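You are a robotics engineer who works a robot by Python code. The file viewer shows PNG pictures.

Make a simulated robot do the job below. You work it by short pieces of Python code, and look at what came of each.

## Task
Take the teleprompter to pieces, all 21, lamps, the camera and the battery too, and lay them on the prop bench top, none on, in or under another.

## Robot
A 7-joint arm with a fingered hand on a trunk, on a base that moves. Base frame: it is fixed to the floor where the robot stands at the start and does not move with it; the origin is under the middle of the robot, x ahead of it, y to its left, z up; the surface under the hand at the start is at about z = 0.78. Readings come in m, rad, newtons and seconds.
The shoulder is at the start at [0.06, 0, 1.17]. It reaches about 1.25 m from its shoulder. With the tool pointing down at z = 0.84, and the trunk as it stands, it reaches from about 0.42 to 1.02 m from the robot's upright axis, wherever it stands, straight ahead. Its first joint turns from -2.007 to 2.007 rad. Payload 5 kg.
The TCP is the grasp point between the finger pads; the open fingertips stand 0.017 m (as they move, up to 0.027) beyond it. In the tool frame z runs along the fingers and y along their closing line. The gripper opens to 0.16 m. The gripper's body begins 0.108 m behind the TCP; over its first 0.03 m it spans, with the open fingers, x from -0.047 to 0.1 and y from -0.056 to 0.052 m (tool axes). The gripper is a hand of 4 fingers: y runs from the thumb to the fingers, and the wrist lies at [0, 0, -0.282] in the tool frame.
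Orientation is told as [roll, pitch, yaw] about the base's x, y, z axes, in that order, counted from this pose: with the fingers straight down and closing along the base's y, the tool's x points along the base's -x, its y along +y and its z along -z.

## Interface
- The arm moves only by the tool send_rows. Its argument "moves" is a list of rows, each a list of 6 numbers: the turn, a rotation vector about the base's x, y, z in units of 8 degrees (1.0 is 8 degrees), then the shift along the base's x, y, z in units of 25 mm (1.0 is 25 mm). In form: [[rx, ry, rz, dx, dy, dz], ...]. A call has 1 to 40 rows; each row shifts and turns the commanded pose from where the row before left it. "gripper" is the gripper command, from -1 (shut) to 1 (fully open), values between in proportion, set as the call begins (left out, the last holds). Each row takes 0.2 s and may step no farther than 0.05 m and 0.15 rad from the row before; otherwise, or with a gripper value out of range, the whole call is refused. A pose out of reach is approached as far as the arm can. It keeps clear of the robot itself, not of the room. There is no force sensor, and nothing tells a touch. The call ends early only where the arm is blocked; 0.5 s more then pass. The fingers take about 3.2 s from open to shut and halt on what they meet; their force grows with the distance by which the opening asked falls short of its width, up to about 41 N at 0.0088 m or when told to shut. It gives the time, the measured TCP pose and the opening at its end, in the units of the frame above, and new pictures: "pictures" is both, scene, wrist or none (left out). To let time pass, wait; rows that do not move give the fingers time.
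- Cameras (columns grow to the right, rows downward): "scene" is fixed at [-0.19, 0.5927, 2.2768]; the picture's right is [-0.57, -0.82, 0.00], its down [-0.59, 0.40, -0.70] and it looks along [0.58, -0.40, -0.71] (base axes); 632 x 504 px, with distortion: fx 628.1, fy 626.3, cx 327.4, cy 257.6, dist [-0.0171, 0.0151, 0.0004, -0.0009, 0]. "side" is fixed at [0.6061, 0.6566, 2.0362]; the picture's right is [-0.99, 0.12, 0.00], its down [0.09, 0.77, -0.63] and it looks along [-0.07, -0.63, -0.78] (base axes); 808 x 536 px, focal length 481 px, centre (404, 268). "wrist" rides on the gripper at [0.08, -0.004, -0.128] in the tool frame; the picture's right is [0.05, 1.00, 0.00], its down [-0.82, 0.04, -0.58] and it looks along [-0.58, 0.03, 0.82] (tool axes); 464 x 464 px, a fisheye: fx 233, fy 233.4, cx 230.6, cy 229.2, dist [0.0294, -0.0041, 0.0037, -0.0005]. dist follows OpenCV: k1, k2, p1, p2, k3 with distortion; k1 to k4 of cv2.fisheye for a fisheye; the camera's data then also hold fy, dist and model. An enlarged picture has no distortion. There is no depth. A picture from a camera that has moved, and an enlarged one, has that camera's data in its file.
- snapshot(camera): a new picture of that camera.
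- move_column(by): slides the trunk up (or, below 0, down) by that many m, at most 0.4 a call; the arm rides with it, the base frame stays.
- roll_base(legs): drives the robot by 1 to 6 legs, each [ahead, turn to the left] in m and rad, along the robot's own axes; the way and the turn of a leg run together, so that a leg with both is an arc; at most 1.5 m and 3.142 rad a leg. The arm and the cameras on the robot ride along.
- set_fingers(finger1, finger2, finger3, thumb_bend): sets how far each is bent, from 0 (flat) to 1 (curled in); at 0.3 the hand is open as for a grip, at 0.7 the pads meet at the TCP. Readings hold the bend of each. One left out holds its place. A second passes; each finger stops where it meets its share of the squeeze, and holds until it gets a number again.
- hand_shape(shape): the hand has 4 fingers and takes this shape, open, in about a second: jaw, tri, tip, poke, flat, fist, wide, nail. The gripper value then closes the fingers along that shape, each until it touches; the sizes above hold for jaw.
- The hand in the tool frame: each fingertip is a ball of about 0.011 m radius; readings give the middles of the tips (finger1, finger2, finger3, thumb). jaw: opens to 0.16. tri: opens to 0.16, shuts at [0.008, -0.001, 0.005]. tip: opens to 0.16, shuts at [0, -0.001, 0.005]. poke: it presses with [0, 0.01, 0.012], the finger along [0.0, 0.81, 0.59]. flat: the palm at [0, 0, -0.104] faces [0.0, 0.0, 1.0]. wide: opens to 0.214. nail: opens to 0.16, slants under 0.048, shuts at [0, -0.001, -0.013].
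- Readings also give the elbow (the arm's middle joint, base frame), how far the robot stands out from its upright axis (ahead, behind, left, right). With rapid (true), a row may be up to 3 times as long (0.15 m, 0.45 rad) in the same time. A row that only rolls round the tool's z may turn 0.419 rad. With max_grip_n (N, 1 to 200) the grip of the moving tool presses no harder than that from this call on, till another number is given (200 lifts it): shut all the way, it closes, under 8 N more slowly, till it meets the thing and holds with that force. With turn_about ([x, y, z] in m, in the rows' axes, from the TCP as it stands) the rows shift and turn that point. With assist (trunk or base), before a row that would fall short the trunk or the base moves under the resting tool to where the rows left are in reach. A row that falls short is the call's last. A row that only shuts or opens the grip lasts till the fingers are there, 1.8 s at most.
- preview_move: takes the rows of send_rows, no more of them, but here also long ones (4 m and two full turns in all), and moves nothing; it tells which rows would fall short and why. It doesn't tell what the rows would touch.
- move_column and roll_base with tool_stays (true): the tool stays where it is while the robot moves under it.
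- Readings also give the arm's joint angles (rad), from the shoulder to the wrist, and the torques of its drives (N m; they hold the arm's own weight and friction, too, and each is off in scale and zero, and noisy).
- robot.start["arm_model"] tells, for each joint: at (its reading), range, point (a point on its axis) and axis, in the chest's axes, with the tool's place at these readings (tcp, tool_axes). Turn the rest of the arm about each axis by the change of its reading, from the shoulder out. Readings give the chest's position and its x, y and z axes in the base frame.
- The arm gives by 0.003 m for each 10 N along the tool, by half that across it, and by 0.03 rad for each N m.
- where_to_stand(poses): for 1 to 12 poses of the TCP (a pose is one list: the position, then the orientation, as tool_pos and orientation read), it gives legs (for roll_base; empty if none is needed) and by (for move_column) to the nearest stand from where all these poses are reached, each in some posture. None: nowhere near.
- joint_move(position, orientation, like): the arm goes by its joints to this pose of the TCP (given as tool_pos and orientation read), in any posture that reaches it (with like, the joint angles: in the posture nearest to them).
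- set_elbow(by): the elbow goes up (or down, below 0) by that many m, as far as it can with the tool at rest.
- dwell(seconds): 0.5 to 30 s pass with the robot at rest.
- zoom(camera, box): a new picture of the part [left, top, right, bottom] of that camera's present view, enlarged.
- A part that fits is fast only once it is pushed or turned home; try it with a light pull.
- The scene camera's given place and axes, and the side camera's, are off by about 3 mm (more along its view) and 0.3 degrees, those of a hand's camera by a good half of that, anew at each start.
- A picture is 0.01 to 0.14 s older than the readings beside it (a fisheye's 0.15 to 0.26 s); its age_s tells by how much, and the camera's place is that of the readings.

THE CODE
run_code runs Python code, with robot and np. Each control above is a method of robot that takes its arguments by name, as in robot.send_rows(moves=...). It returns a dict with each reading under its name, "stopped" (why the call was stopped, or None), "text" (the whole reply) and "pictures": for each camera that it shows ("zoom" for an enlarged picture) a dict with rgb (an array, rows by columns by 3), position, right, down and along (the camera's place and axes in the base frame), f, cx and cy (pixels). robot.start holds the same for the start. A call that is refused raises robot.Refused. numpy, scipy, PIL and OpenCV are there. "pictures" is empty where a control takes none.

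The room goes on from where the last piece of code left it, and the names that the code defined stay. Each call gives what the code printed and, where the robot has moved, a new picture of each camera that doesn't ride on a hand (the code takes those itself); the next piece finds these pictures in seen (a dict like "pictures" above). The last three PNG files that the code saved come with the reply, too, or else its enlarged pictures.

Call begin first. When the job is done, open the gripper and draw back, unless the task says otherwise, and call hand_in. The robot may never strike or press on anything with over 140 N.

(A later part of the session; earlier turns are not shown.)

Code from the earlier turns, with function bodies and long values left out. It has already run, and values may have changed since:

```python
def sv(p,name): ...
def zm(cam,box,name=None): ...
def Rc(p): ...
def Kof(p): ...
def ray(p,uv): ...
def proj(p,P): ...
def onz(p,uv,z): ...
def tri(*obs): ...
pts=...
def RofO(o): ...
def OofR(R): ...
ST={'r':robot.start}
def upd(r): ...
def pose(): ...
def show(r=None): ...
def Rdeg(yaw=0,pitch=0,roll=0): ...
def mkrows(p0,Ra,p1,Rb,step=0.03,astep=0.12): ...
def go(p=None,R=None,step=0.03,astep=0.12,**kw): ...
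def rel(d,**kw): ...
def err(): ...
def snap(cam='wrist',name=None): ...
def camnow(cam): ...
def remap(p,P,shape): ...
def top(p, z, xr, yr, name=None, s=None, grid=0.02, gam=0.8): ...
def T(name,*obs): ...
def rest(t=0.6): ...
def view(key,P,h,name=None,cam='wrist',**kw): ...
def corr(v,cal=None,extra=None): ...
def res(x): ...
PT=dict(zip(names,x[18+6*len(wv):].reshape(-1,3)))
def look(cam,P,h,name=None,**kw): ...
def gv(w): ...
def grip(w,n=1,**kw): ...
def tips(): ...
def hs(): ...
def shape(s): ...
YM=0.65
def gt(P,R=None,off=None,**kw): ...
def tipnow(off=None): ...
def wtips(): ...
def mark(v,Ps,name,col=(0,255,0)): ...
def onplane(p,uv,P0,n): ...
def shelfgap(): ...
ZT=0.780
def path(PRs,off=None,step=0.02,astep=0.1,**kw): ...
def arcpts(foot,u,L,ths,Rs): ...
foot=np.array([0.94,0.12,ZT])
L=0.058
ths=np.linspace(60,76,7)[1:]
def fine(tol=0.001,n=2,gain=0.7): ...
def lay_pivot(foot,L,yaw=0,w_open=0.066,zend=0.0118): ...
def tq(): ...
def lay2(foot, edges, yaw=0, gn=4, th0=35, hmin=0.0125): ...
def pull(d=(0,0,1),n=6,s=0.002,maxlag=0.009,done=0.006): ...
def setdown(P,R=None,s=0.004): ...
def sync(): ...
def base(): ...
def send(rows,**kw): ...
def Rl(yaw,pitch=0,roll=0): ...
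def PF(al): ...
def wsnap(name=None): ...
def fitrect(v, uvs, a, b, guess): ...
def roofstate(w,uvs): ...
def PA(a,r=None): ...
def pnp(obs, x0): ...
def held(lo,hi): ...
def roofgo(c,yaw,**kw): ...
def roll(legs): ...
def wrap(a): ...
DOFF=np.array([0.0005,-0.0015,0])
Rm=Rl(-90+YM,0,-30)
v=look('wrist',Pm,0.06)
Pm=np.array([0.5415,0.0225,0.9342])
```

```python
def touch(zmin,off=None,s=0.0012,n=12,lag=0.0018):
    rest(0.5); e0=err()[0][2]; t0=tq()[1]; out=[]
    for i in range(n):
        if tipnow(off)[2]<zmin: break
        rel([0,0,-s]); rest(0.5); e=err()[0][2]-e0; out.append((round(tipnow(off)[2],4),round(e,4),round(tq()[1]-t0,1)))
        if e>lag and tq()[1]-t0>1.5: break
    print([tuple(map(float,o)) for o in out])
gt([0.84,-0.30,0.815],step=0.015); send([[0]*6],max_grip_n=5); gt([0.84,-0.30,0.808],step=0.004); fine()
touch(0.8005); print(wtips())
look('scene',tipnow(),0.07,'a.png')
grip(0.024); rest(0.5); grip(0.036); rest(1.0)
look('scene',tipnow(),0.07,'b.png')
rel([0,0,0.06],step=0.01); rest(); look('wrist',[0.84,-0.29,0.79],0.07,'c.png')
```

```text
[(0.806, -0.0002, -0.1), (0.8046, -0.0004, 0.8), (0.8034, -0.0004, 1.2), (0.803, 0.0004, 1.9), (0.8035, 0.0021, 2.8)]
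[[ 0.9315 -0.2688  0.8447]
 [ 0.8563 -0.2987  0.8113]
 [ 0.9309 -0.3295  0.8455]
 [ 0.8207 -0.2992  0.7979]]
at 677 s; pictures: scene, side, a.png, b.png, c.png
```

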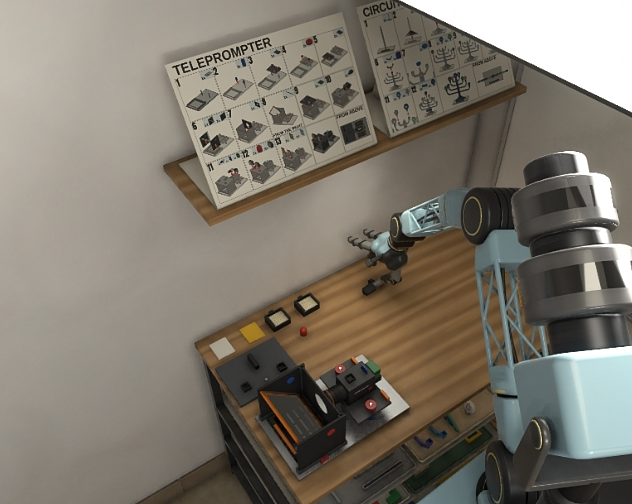

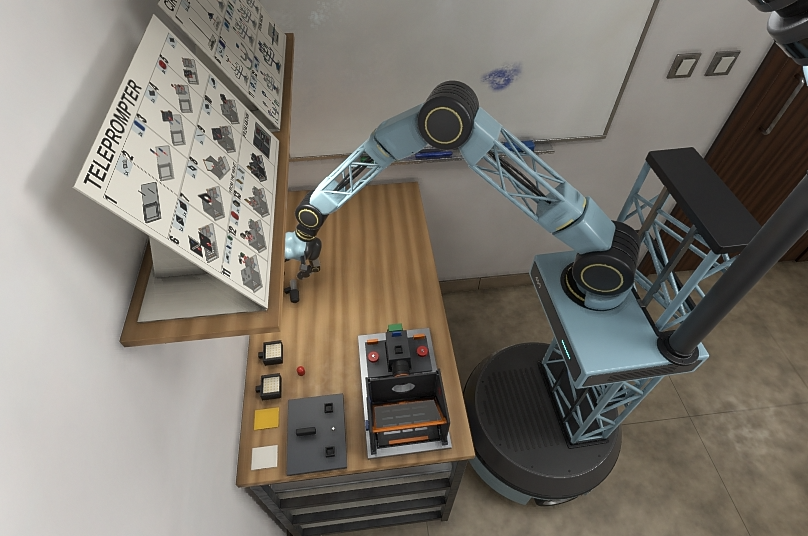

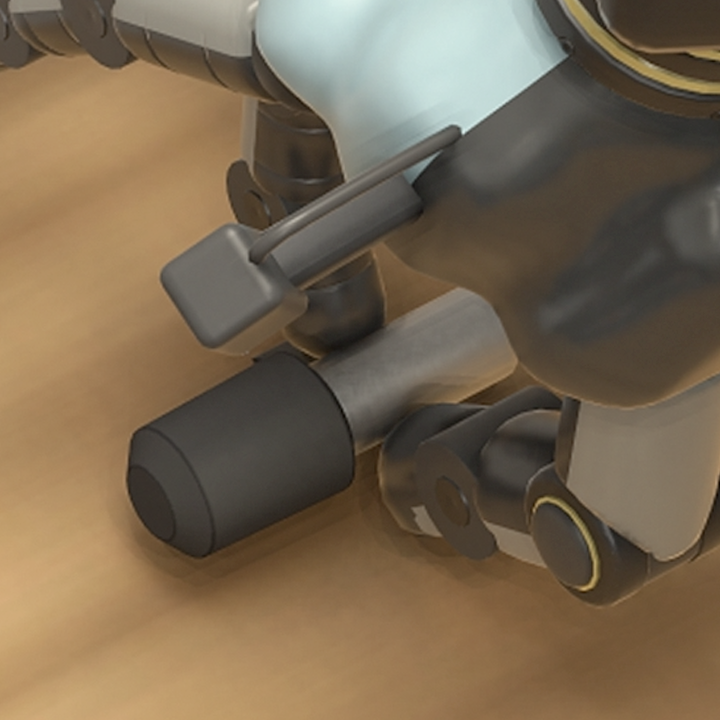

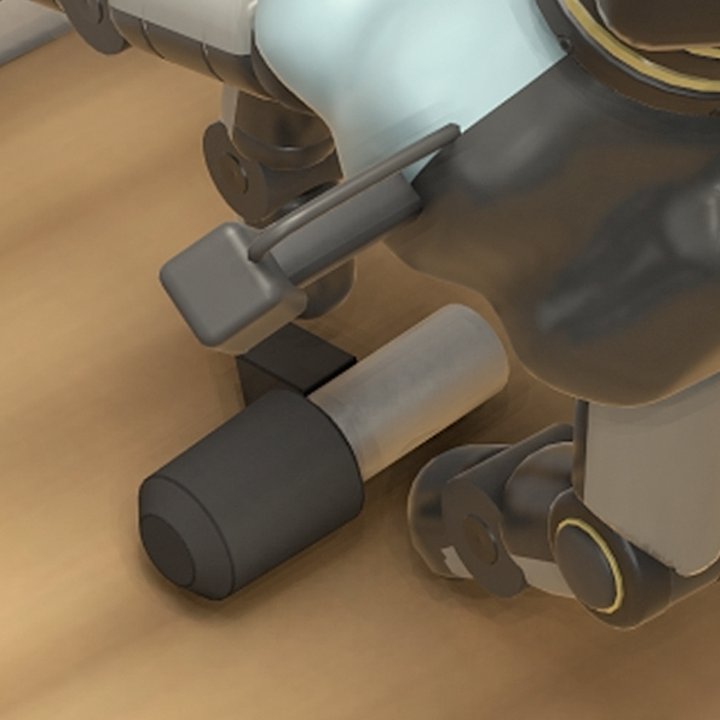

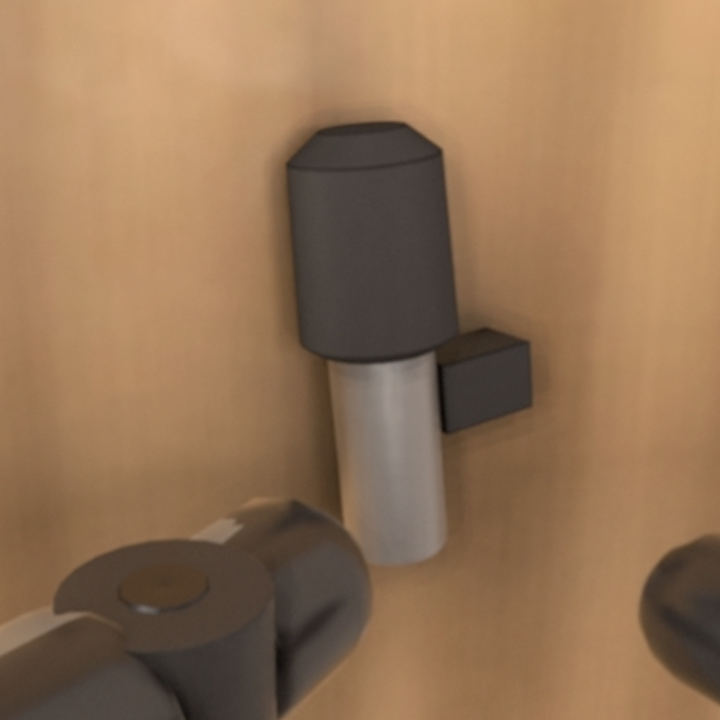

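```python
gt([0.62,-0.15,0.97],Rl(-90)); gt([0.5414,-0.0205,0.97],Rl(-90+YM)); gt([0.5414,-0.0205,0.935],step=0.012); fine(); print(tipnow())
Pc=np.array([0.5414,-0.0205,0.918])
v=look('wrist',Pc,0.04); mark(v,[Pc+[0.0125,0,0],Pc-[0.0125,0,0],Pc+[0.0125,0,-0.016],Pc-[0.0125,0,0.016],PT['camB+x']+DOFF,PT['camB-x']+DOFF],'a.png'); CDV=v
```

```text
[ 0.5409 -0.021   0.9346]
at 682 s; pictures: scene, side, a.png
```

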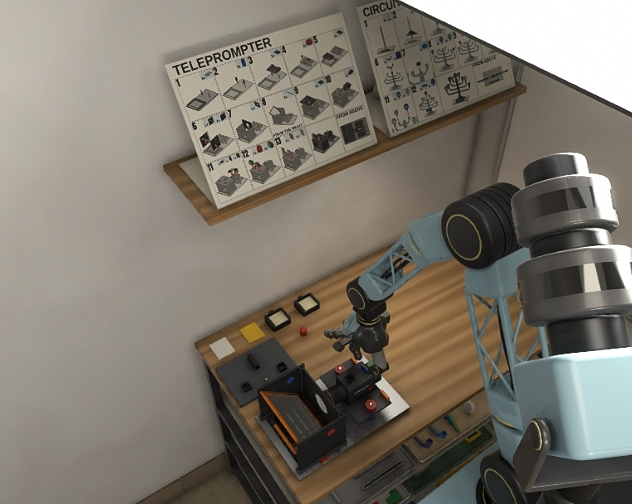

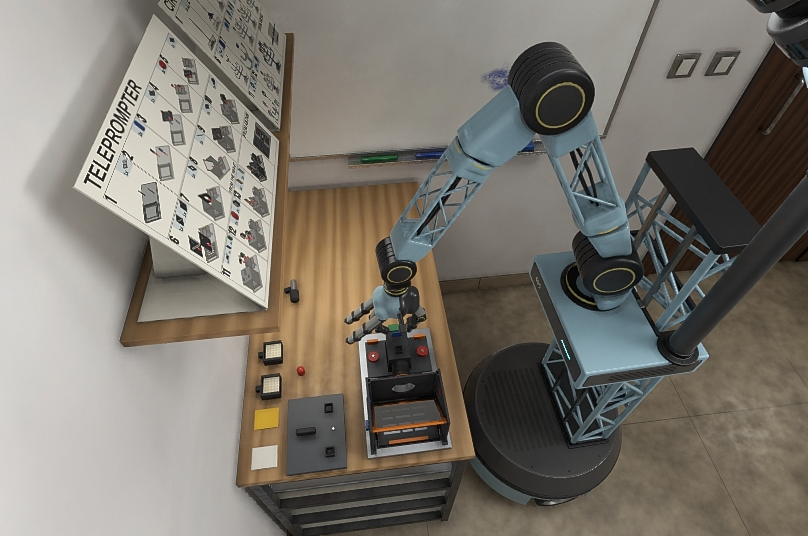

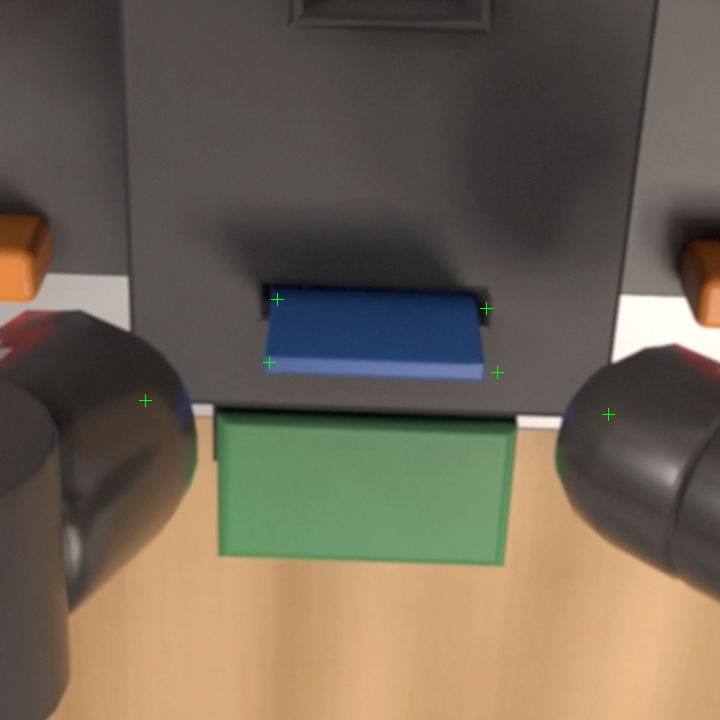

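```python
grip(0.032)
gt([0.5405,-0.0205,0.918],Rl(-90+YM,0,2.5),step=0.005); fine(); gt([0.5405,-0.0205,0.9138],step=0.002); rest(0.5); print(wtips()[[1,3]],tq())
dz=0.9135-wtips()[[1,3],2].mean()
if abs(dz)>0.0008: rel([0,0,dz]); rest(0.5); print(wtips()[[1,3]],tq())
send([[0]*6],gripper=-1,max_grip_n=12); rest(1.0); hs(); print(wtips()[[1,3]]); ZG=wtips()[[1,3],2].mean()
look('wrist',Pc,0.04,'a.png')
pull(done=0.005)
look('scene',Pc,0.06,'b.png'); look('wrist',Pc,0.04,'c.png')
```

```text
[[ 0.5667 -0.0205  0.9152]
 [ 0.5141 -0.0214  0.9148]] [  0.29 -29.58   0.05  -9.68  -0.16  -0.79   0.08]
[[ 0.5687 -0.0206  0.915 ]
 [ 0.5141 -0.0221  0.9153]] [  0.2  -26.43   1.68  -8.61   0.18  -0.65   0.07]
w 0.0234 bend [0.04, 0.66, 0.03, 0.63] tips [[0.0302, 0.122, -0.0123], [0.0004, 0.0178, 0.0055], [-0.0295, 0.1231, -0.0137], [-0.0005, -0.0281, 0.0043]]
[[ 0.5601 -0.0202  0.915 ]
 [ 0.5142 -0.0219  0.9144]]
moved -0.0001 lag 0.0021 w 0.0226 [-29.18  -9.2 ]
moved 0.0002 lag 0.0038 w 0.0227 [-31.59 -10.83]
moved 0.0015 lag 0.0045 w 0.0215 [-32.91 -10.48]
moved 0.0039 lag 0.0041 w 0.0213 [-33.81 -11.59]
moved 0.0079 lag 0.0021 w 0.0179 [-28.98  -8.83]
at 698 s; pictures: scene, side, a.png, b.png, c.png
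```

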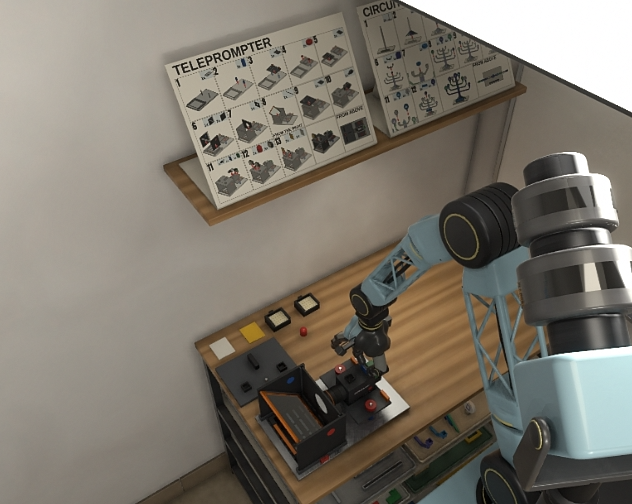

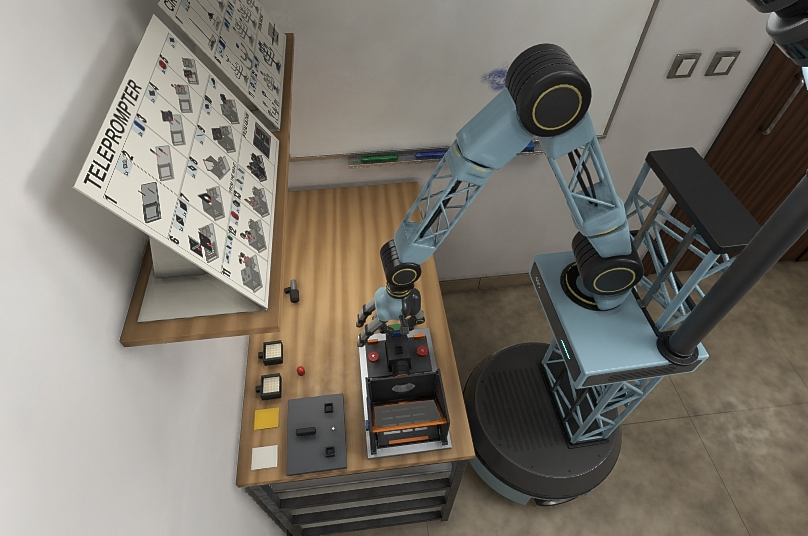

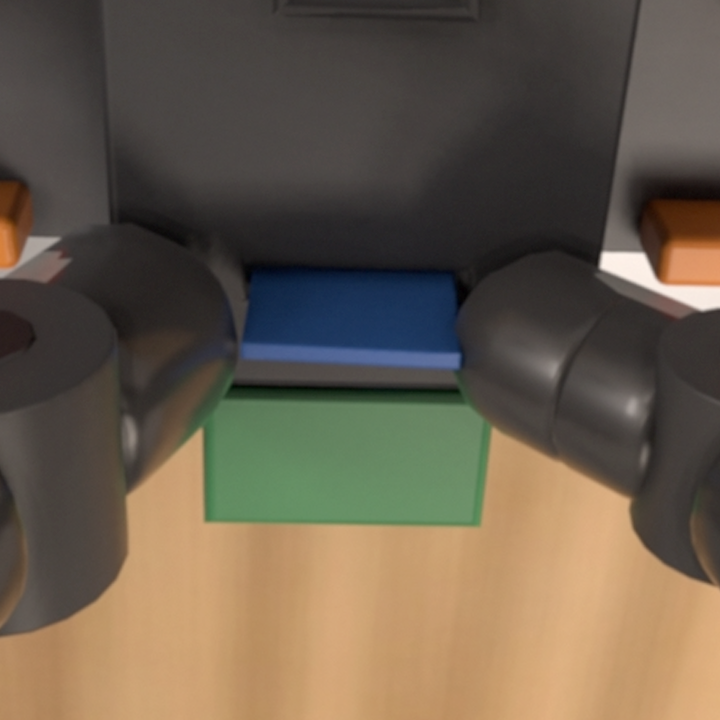

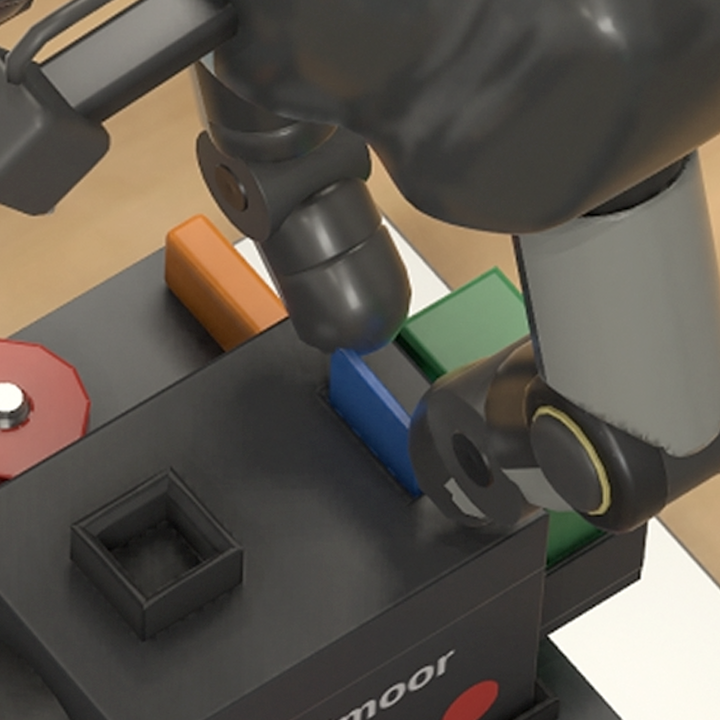

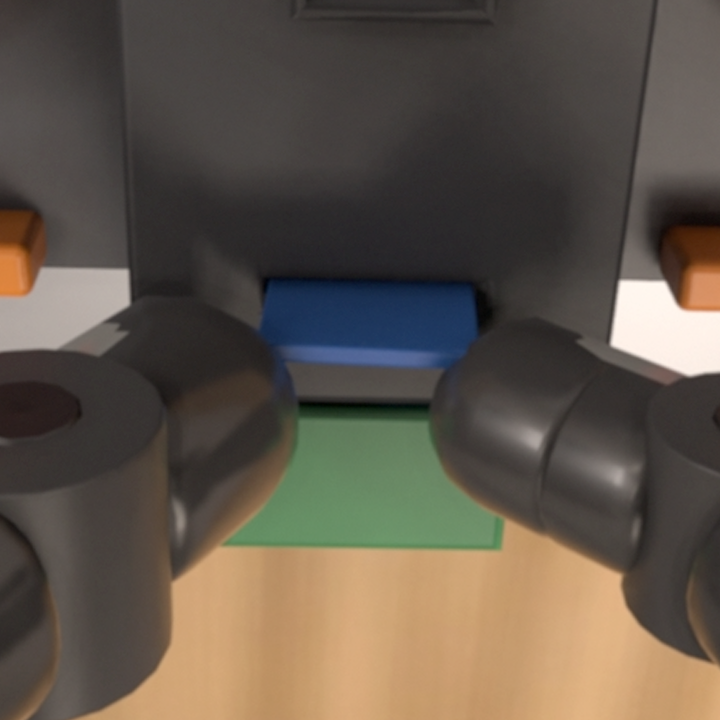

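```python
grip(0.032); grip(0.032); gt([0.5405,-0.0202,0.9185],step=0.003); fine(); rel([0,0,0.9152-wtips()[[1,3],2].mean()]); rest(0.5); print(wtips()[[1,3]],tq())
send([[0]*6],gripper=-1,max_grip_n=28); rest(1.0); hs(); print(wtips()[[1,3]]); ZG=wtips()[[1,3],2].mean()
look('wrist',Pc,0.04,'a.png')
pull(done=0.004)
look('scene',Pc,0.06,'b.png'); look('wrist',Pc,0.04,'c.png')
```

```text
[[ 0.5687 -0.0194  0.9159]
 [ 0.5117 -0.0217  0.9153]] [  0.56 -29.86   0.33  -9.95  -0.15  -0.7    0.03]
w 0.0221 bend [0.27, 0.66, 0.27, 0.64] tips [[0.0302, 0.0948, 0.004], [0.0001, 0.0185, 0.0049], [-0.03, 0.0947, 0.0039], [0.0001, -0.0263, 0.004]]
[[ 0.5595 -0.0204  0.9166]
 [ 0.5147 -0.0209  0.9158]]
moved 0.0001 lag 0.0019 w 0.0217 [-32.11 -11.36]
moved 0.0003 lag 0.0037 w 0.0214 [-35.18 -13.89]
moved 0.0005 lag 0.0055 w 0.0214 [-36.39 -14.16]
moved 0.0109 lag -0.0029 w 0.0158 [-24.27  -6.05]
at 717 s; pictures: scene, side, a.png, b.png, c.png
```

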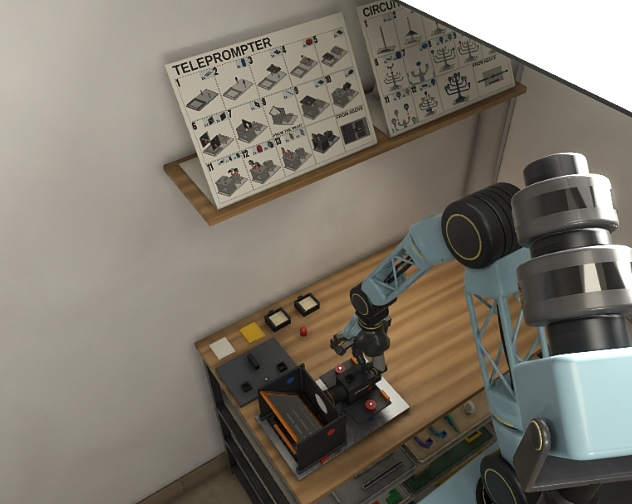

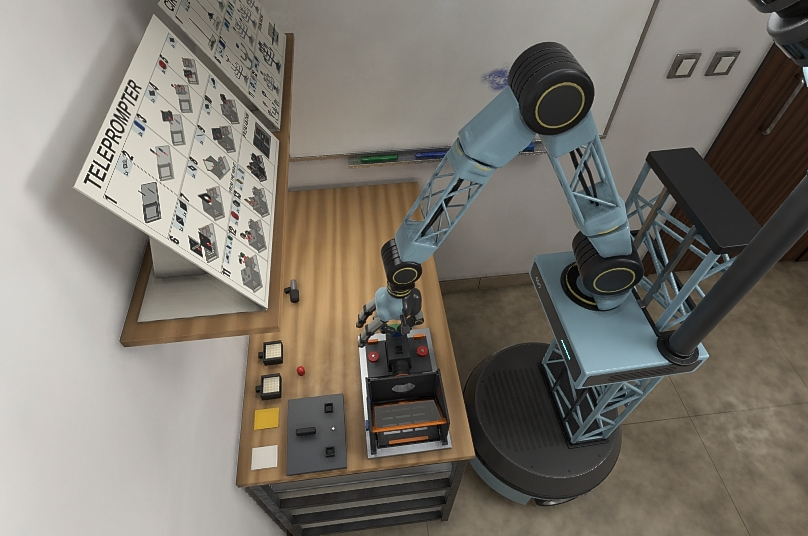

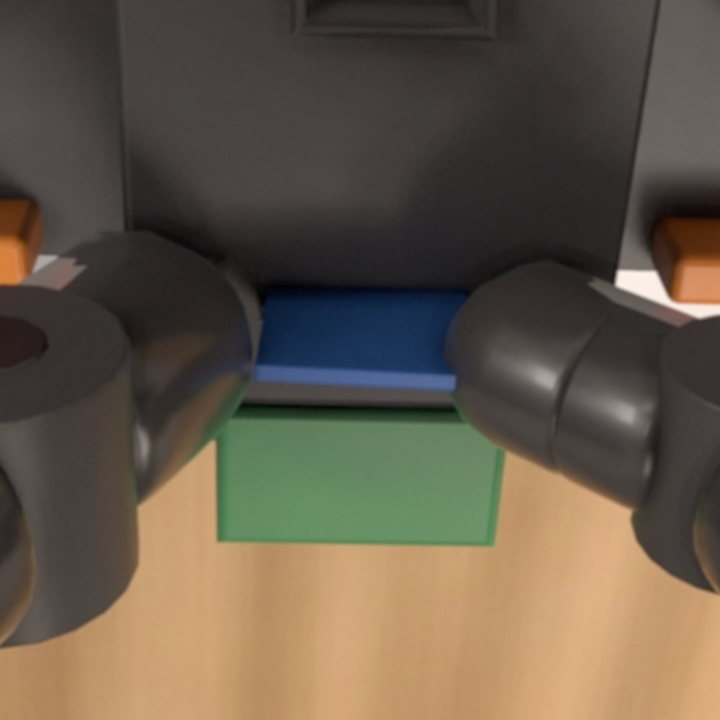

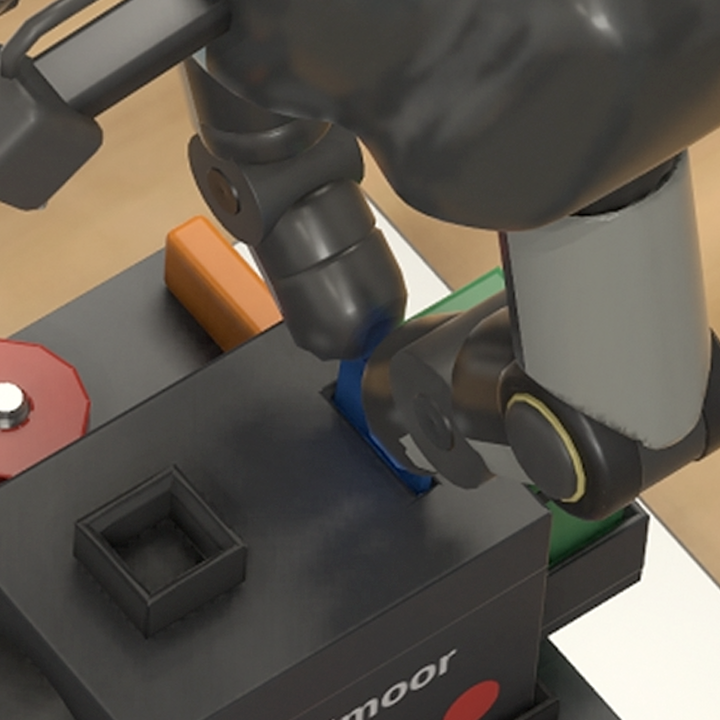

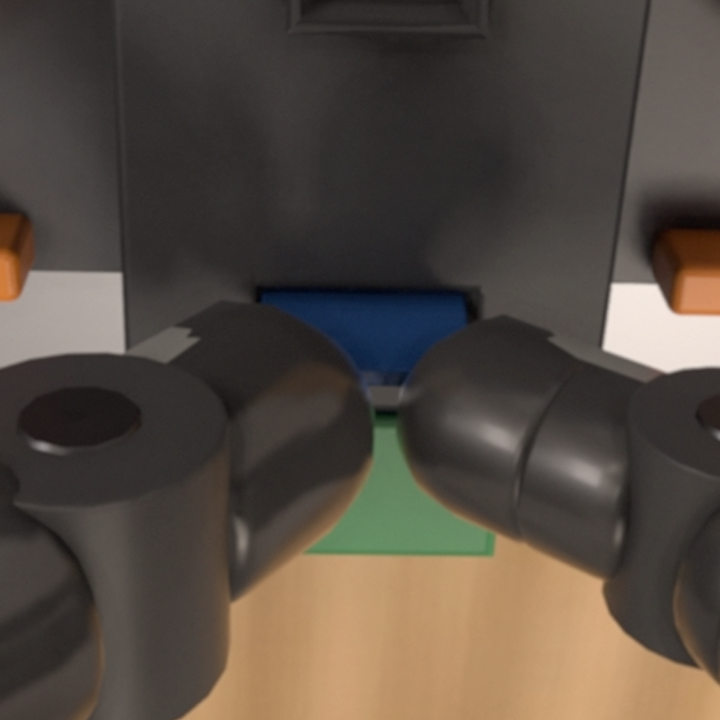

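```python
grip(0.032); grip(0.032); rest(0.5); gt([0.5400,-0.0204,0.922],step=0.003); fine()
v=look('wrist',Pc,0.04); mark(v,[Pc+[0.0115,0,0],Pc-[0.0135,0,0]],'a.png')
rel([0,0,0.9152-wtips()[[1,3],2].mean()],step=0.003); rest(0.5); print(wtips()[[1,3]],tq())
send([[0]*6],gripper=-1,max_grip_n=5); rest(1.5); hs(); print(wtips()[[1,3]]); ZG=wtips()[[1,3],2].mean()
pull(done=0.004)
look('scene',Pc,0.06,'b.png'); look('wrist',Pc,0.04,'c.png')
```

```text
[[ 0.5675 -0.021   0.9155]
 [ 0.5114 -0.0211  0.9157]] [  1.11 -30.52   0.11  -9.63  -0.04  -0.62   0.07]
w 0.0232 bend [0.23, 0.65, 0.22, 0.64] tips [[0.0303, 0.1005, 0.0027], [-0.0001, 0.021, 0.006], [-0.0302, 0.1004, 0.0025], [0.0006, -0.0259, 0.0045]]
[[ 0.5612 -0.0207  0.9159]
 [ 0.5143 -0.0206  0.9152]]
moved -0.0002 lag 0.0022 w 0.0230 [-31.4  -10.74]
moved 0.0026 lag 0.0014 w 0.0203 [-29.71  -9.75]
moved 0.0043 lag 0.0017 w 0.0204 [-29.87 -10.28]
at 728 s; pictures: scene, side, a.png, b.png, c.png
```

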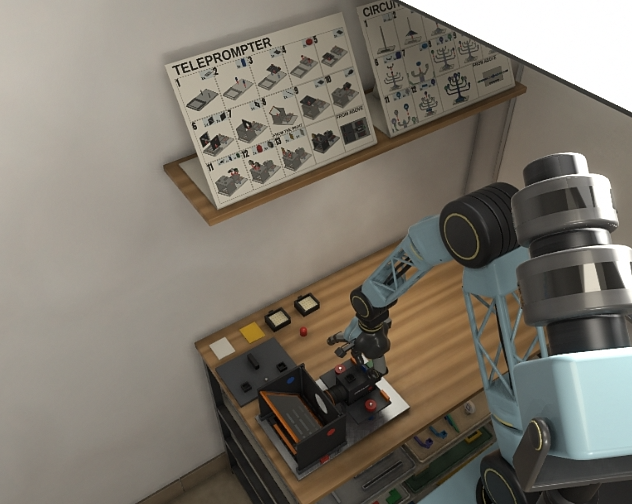

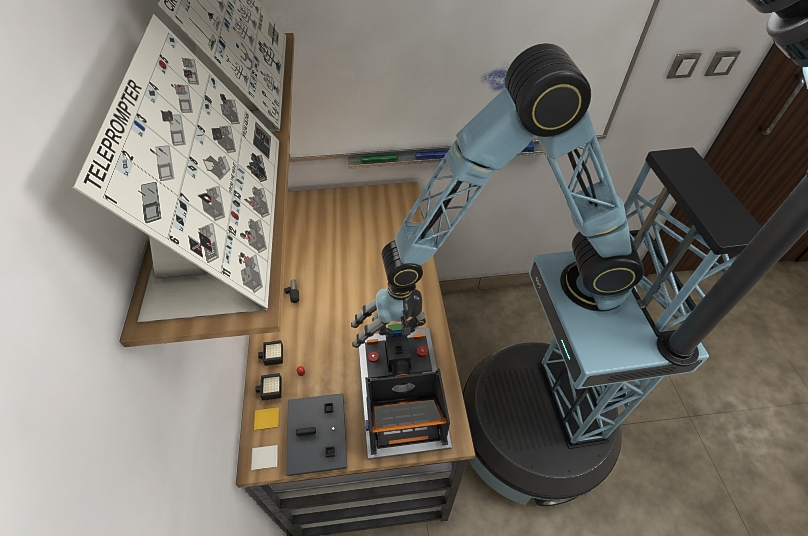

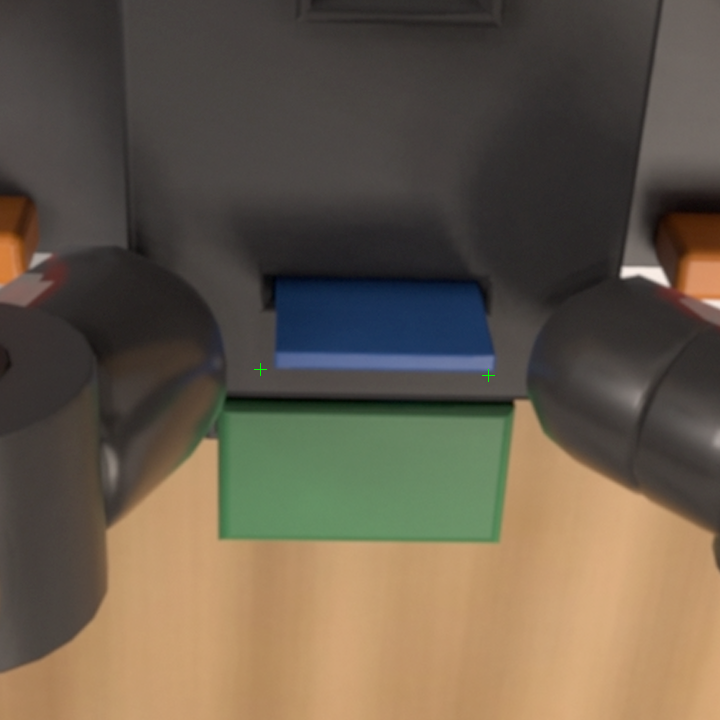

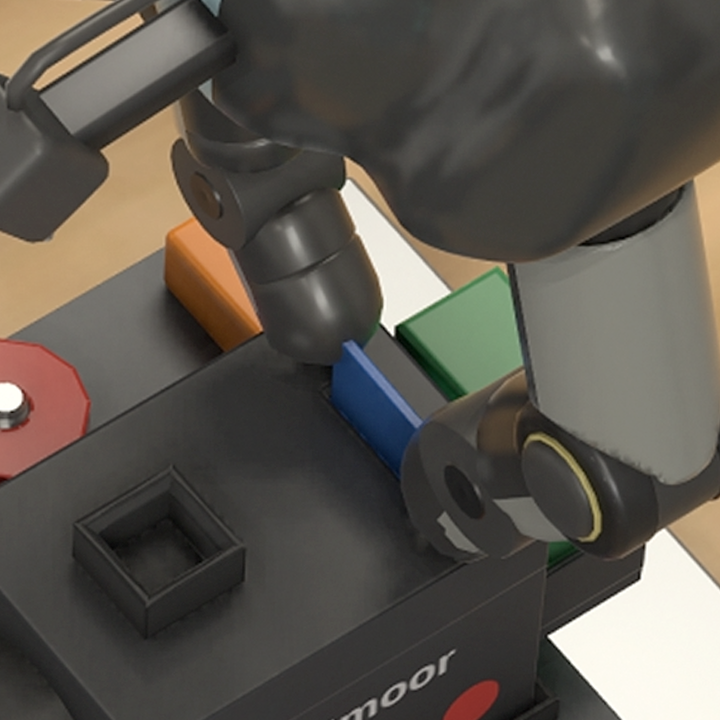

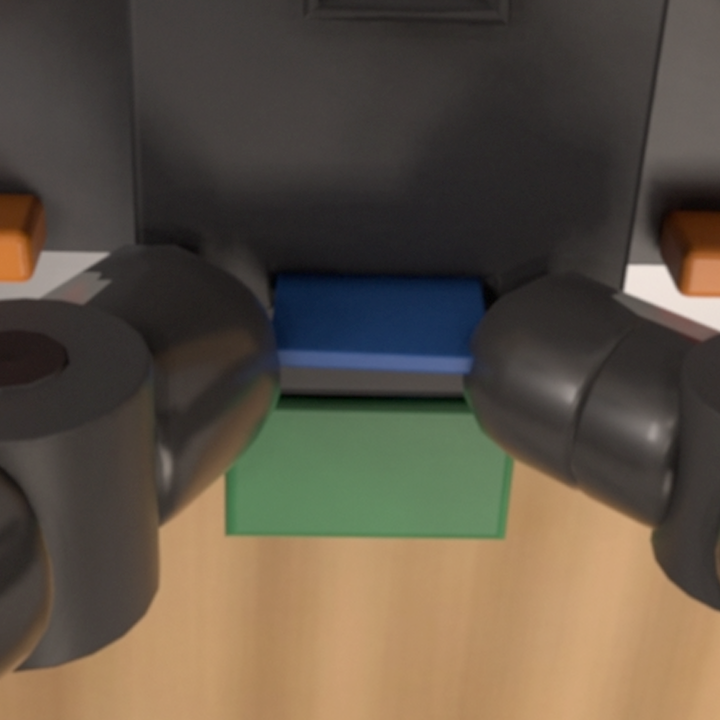

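```python
for i in range(3):
    rel([0,0,0.002]); rest(0.5); print(wtips()[[1,3]].ravel(),ST['r']['gripper_width'],tq()[[1,3]])
look('scene',Pc,0.04,'b.png'); look('wrist',Pc,0.04,'c.png')
```

```text
[ 0.5627 -0.0208  0.9231  0.5198 -0.0224  0.9232] 0.0204 [-29.94 -10.53]
[ 0.5613 -0.0206  0.9231  0.5184 -0.0222  0.9232] 0.0204 [-30.21 -10.46]
[ 0.5619 -0.0198  0.928   0.519  -0.0214  0.9281] 0.0204 [-29.82 -10.68]
at 731 s; pictures: scene, side, b.png, c.png
```

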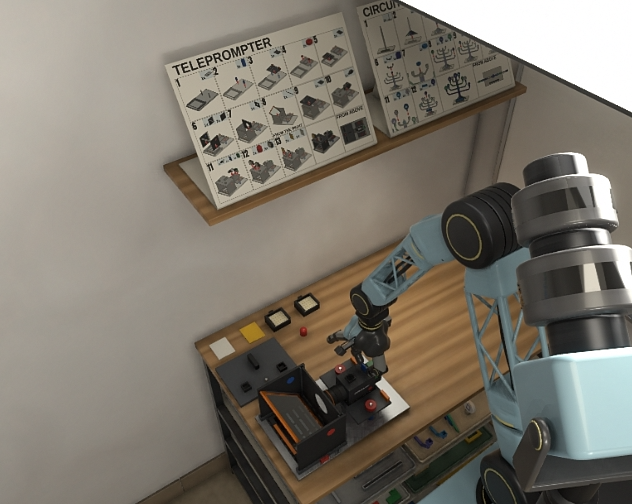

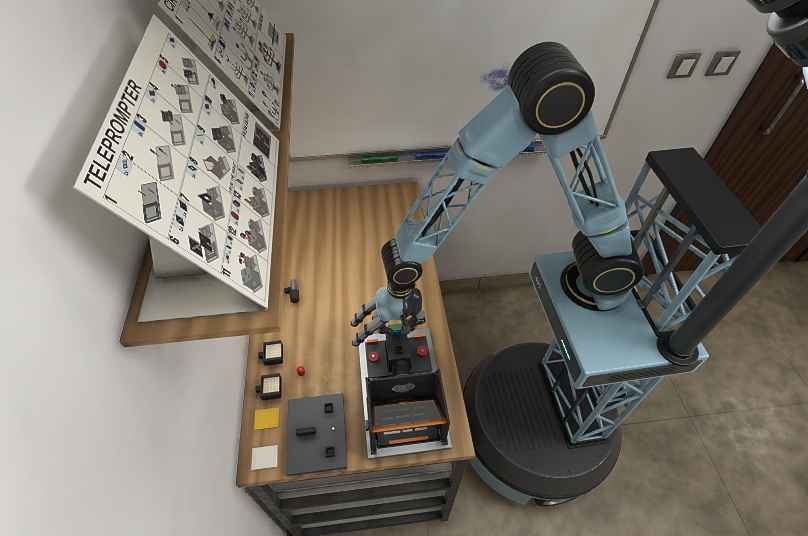

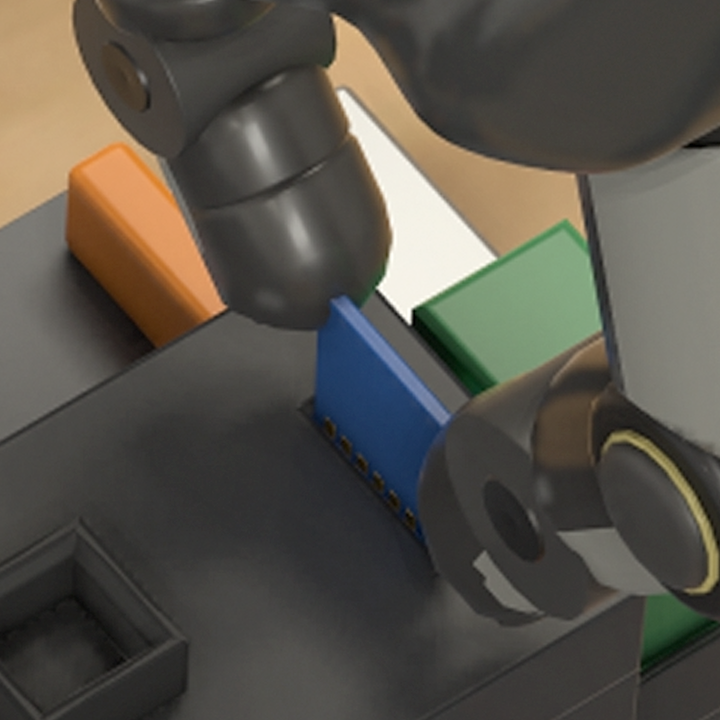

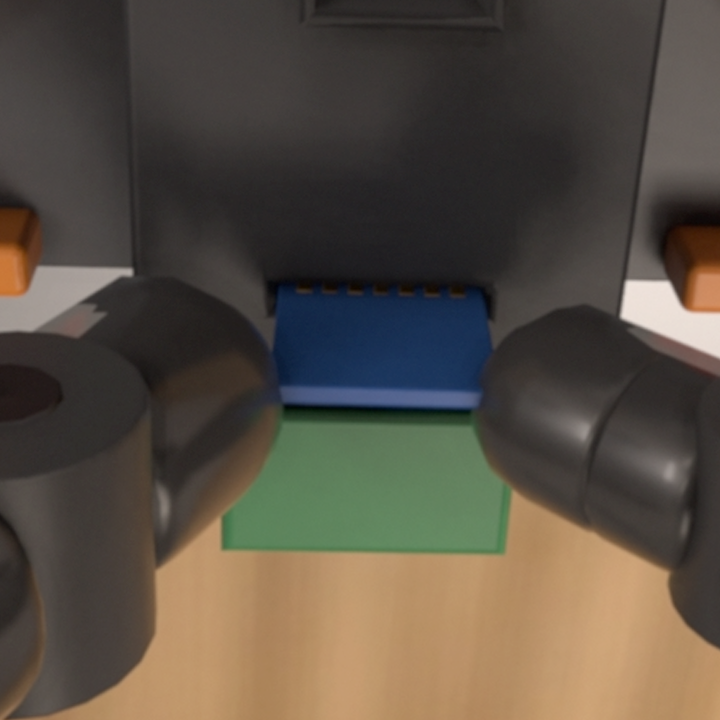

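```python
rel([0,0,0.014],step=0.003); rest(1.0); held(0.018,0.023)
v=look('wrist',tipnow(),0.04,'a.png'); v2=look('scene',tipnow(),0.04,'b.png'); tp=wtips()[[1,3]].mean(0); print(tp)
```

```text
[ 0.5398 -0.0209  0.9431]
at 734 s; pictures: scene, side, a.png, b.png
```

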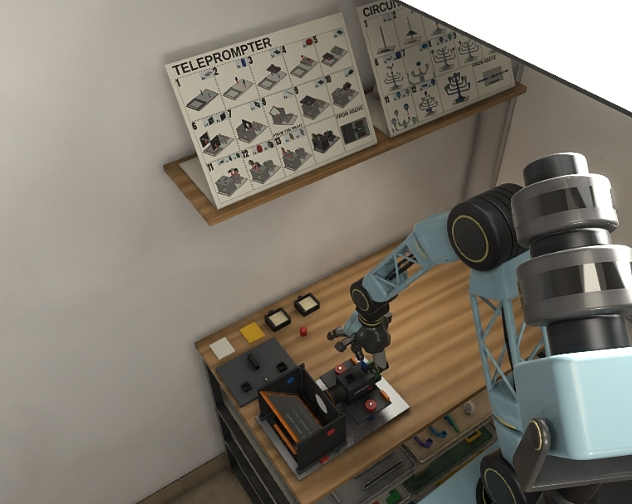

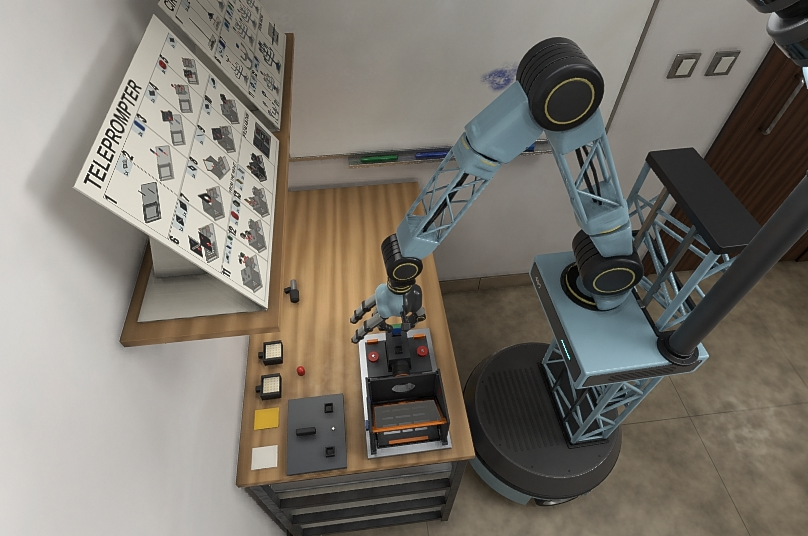

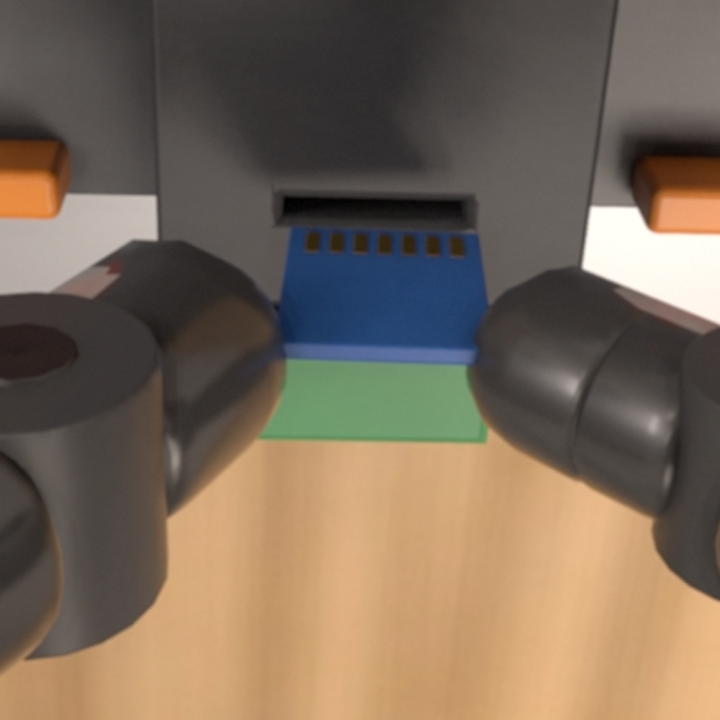

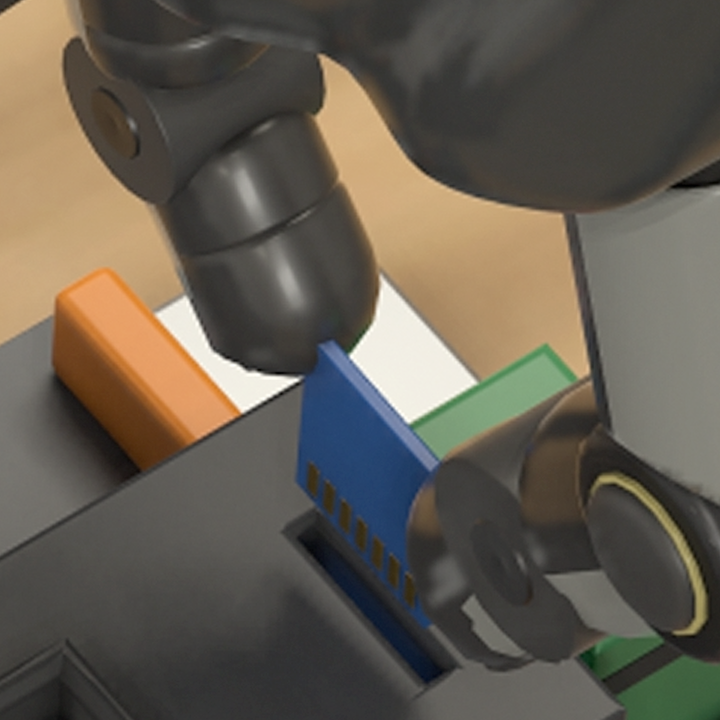

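```python
print(T('foot',(v,(477,234)),(v2,(296,484)))-tp)
gt([0.56,-0.10,0.945],step=0.015); held(0.018,0.023); gt([0.62,-0.17,0.86],step=0.02); gt([0.79,-0.19,0.83],Rl(-90,-22,2.5),step=0.025); held(0.018,0.023)
foot=np.array([0.79,-0.20,ZT]); L=0.030; ths=np.linspace(22,63,10)
pts=arcpts(foot,[0,1,0],L,ths,[Rl(-90,np.interp(t,[22,40,60],[-22,-15,0]),2.5) for t in ths])
gt(pts[0][0]+[0,0,0.005],pts[0][1],step=0.008); fine(); send([[0]*6],max_grip_n=4); gt(pts[0][0],step=0.002)
path(pts[1:]); rest(0.5); hs(); print(wtips())
look('wrist',tipnow(),0.04,'a.png')
```

```text
foot [ 0.5551 -0.0191  0.9074] [0.0001, 0.0001]
[ 0.0153  0.0018 -0.0357]
Traceback (most recent call last):
  File "code84", line 3, in <module>
    gt([0.56,-0.10,0.945],step=0.015); held(0.018,0.023); gt([0.62,-0.17,0.86],step=0.02); gt([0.79,-0.19,0.83],Rl(-90,-22,2.5),step=0.025); held(0.018,0.023)
                                                                                                                                             ~~~~^^^^^^^^^^^^^
  File "code55", line 4, in held
    if not lo<w_<hi: raise RuntimeError('grip lost? %.4f'%w_)
                     ^^^^^^^^^^^^^^^^^^^^^^^^^^^^^^^^^^^^^^^^
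RuntimeError: grip lost? 0.0180
at 739 s; pictures: scene, side
```

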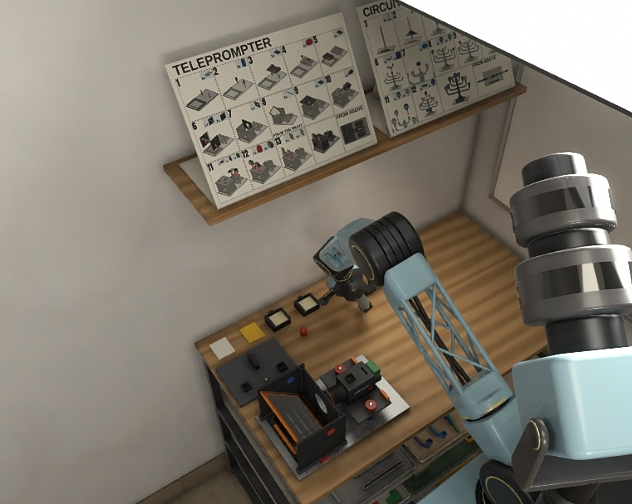

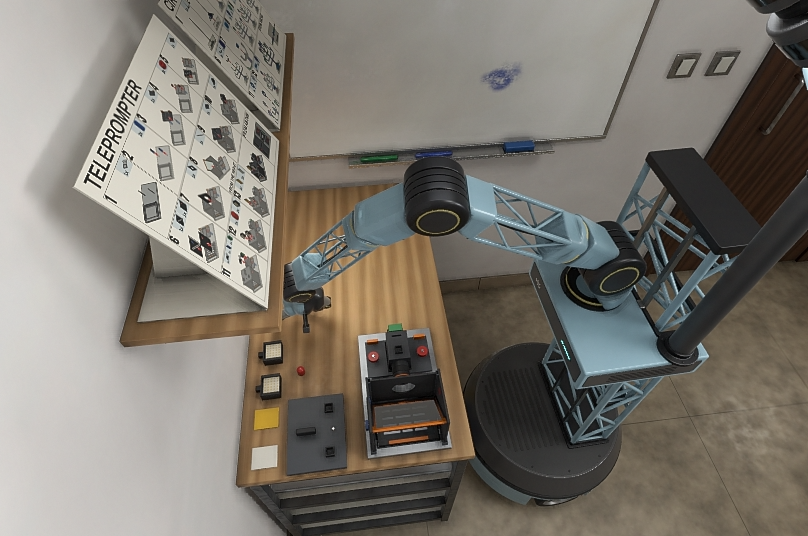

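```python
hs(); v=look('wrist',tipnow(),0.04,'a.png'); w=wsnap('b.png'); print(tipnow())
```

```text
w 0.018 bend [0.22, 0.65, 0.22, 0.65] tips [[0.0299, 0.1005, 0.0014], [0.0003, 0.0199, 0.0057], [-0.0298, 0.1014, 0.0011], [0.0004, -0.0223, 0.0038]]
[ 0.7895 -0.1888  0.8301]
at 739 s; pictures: a.png, b.png
```

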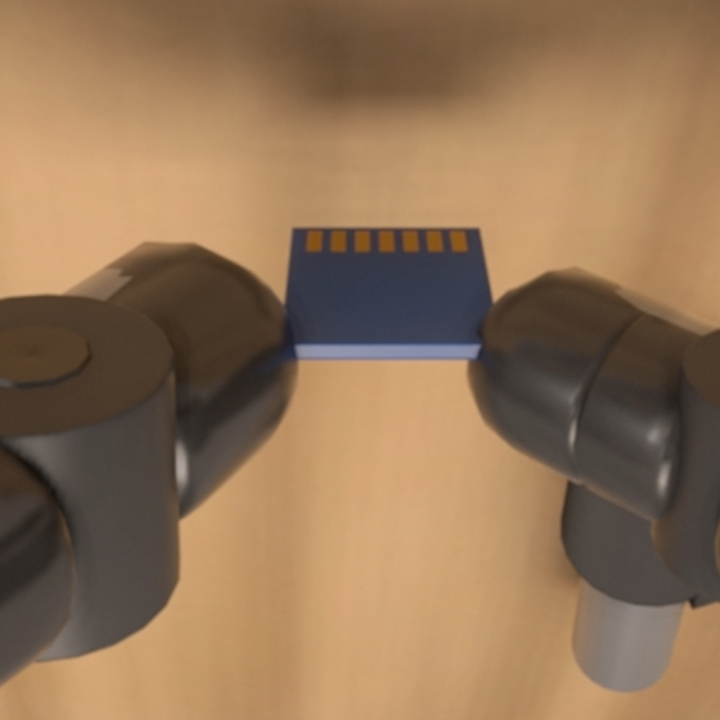

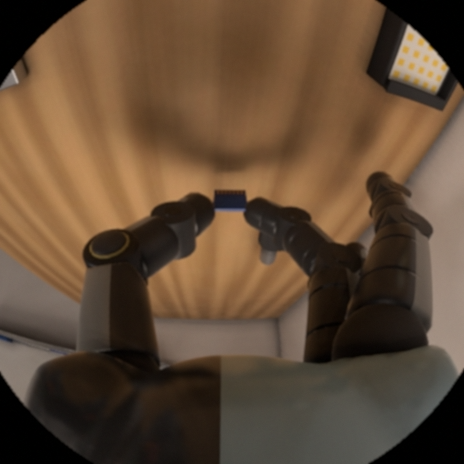

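```python
foot=np.array([0.79,-0.20,ZT]); L=0.034; ths=np.linspace(22,66,10)
pts=arcpts(foot,[0,1,0],L,ths,[Rl(-90,np.interp(t,[22,42,63],[-22,-15,0]),2.5) for t in ths])
send([[0]*6],max_grip_n=4); gt(pts[0][0],pts[0][1],step=0.004)
path(pts[1:]); rest(0.5); hs(); print(wtips())
look('wrist',tipnow(),0.04,'a.png')
grip(0.034); grip(0.034); rest(0.5); rel([0,0,0.05],step=0.01); rest(); look('wrist',[0.79,-0.185,ZT],0.05,'b.png')
```

```text
w 0.0 bend [0.12, 0.71, 0.12, 0.7] tips [[0.0305, 0.1126, -0.0055], [-0.0004, 0.0065, 0.0058], [-0.0295, 0.1127, -0.0046], [-0.0002, -0.0119, 0.0039]]
[[ 0.9046 -0.1393  0.8108]
 [ 0.7991 -0.17    0.7946]
 [ 0.9046 -0.1993  0.8097]
 [ 0.7806 -0.1698  0.7957]]
at 748 s; pictures: scene, side, a.png, b.png
```

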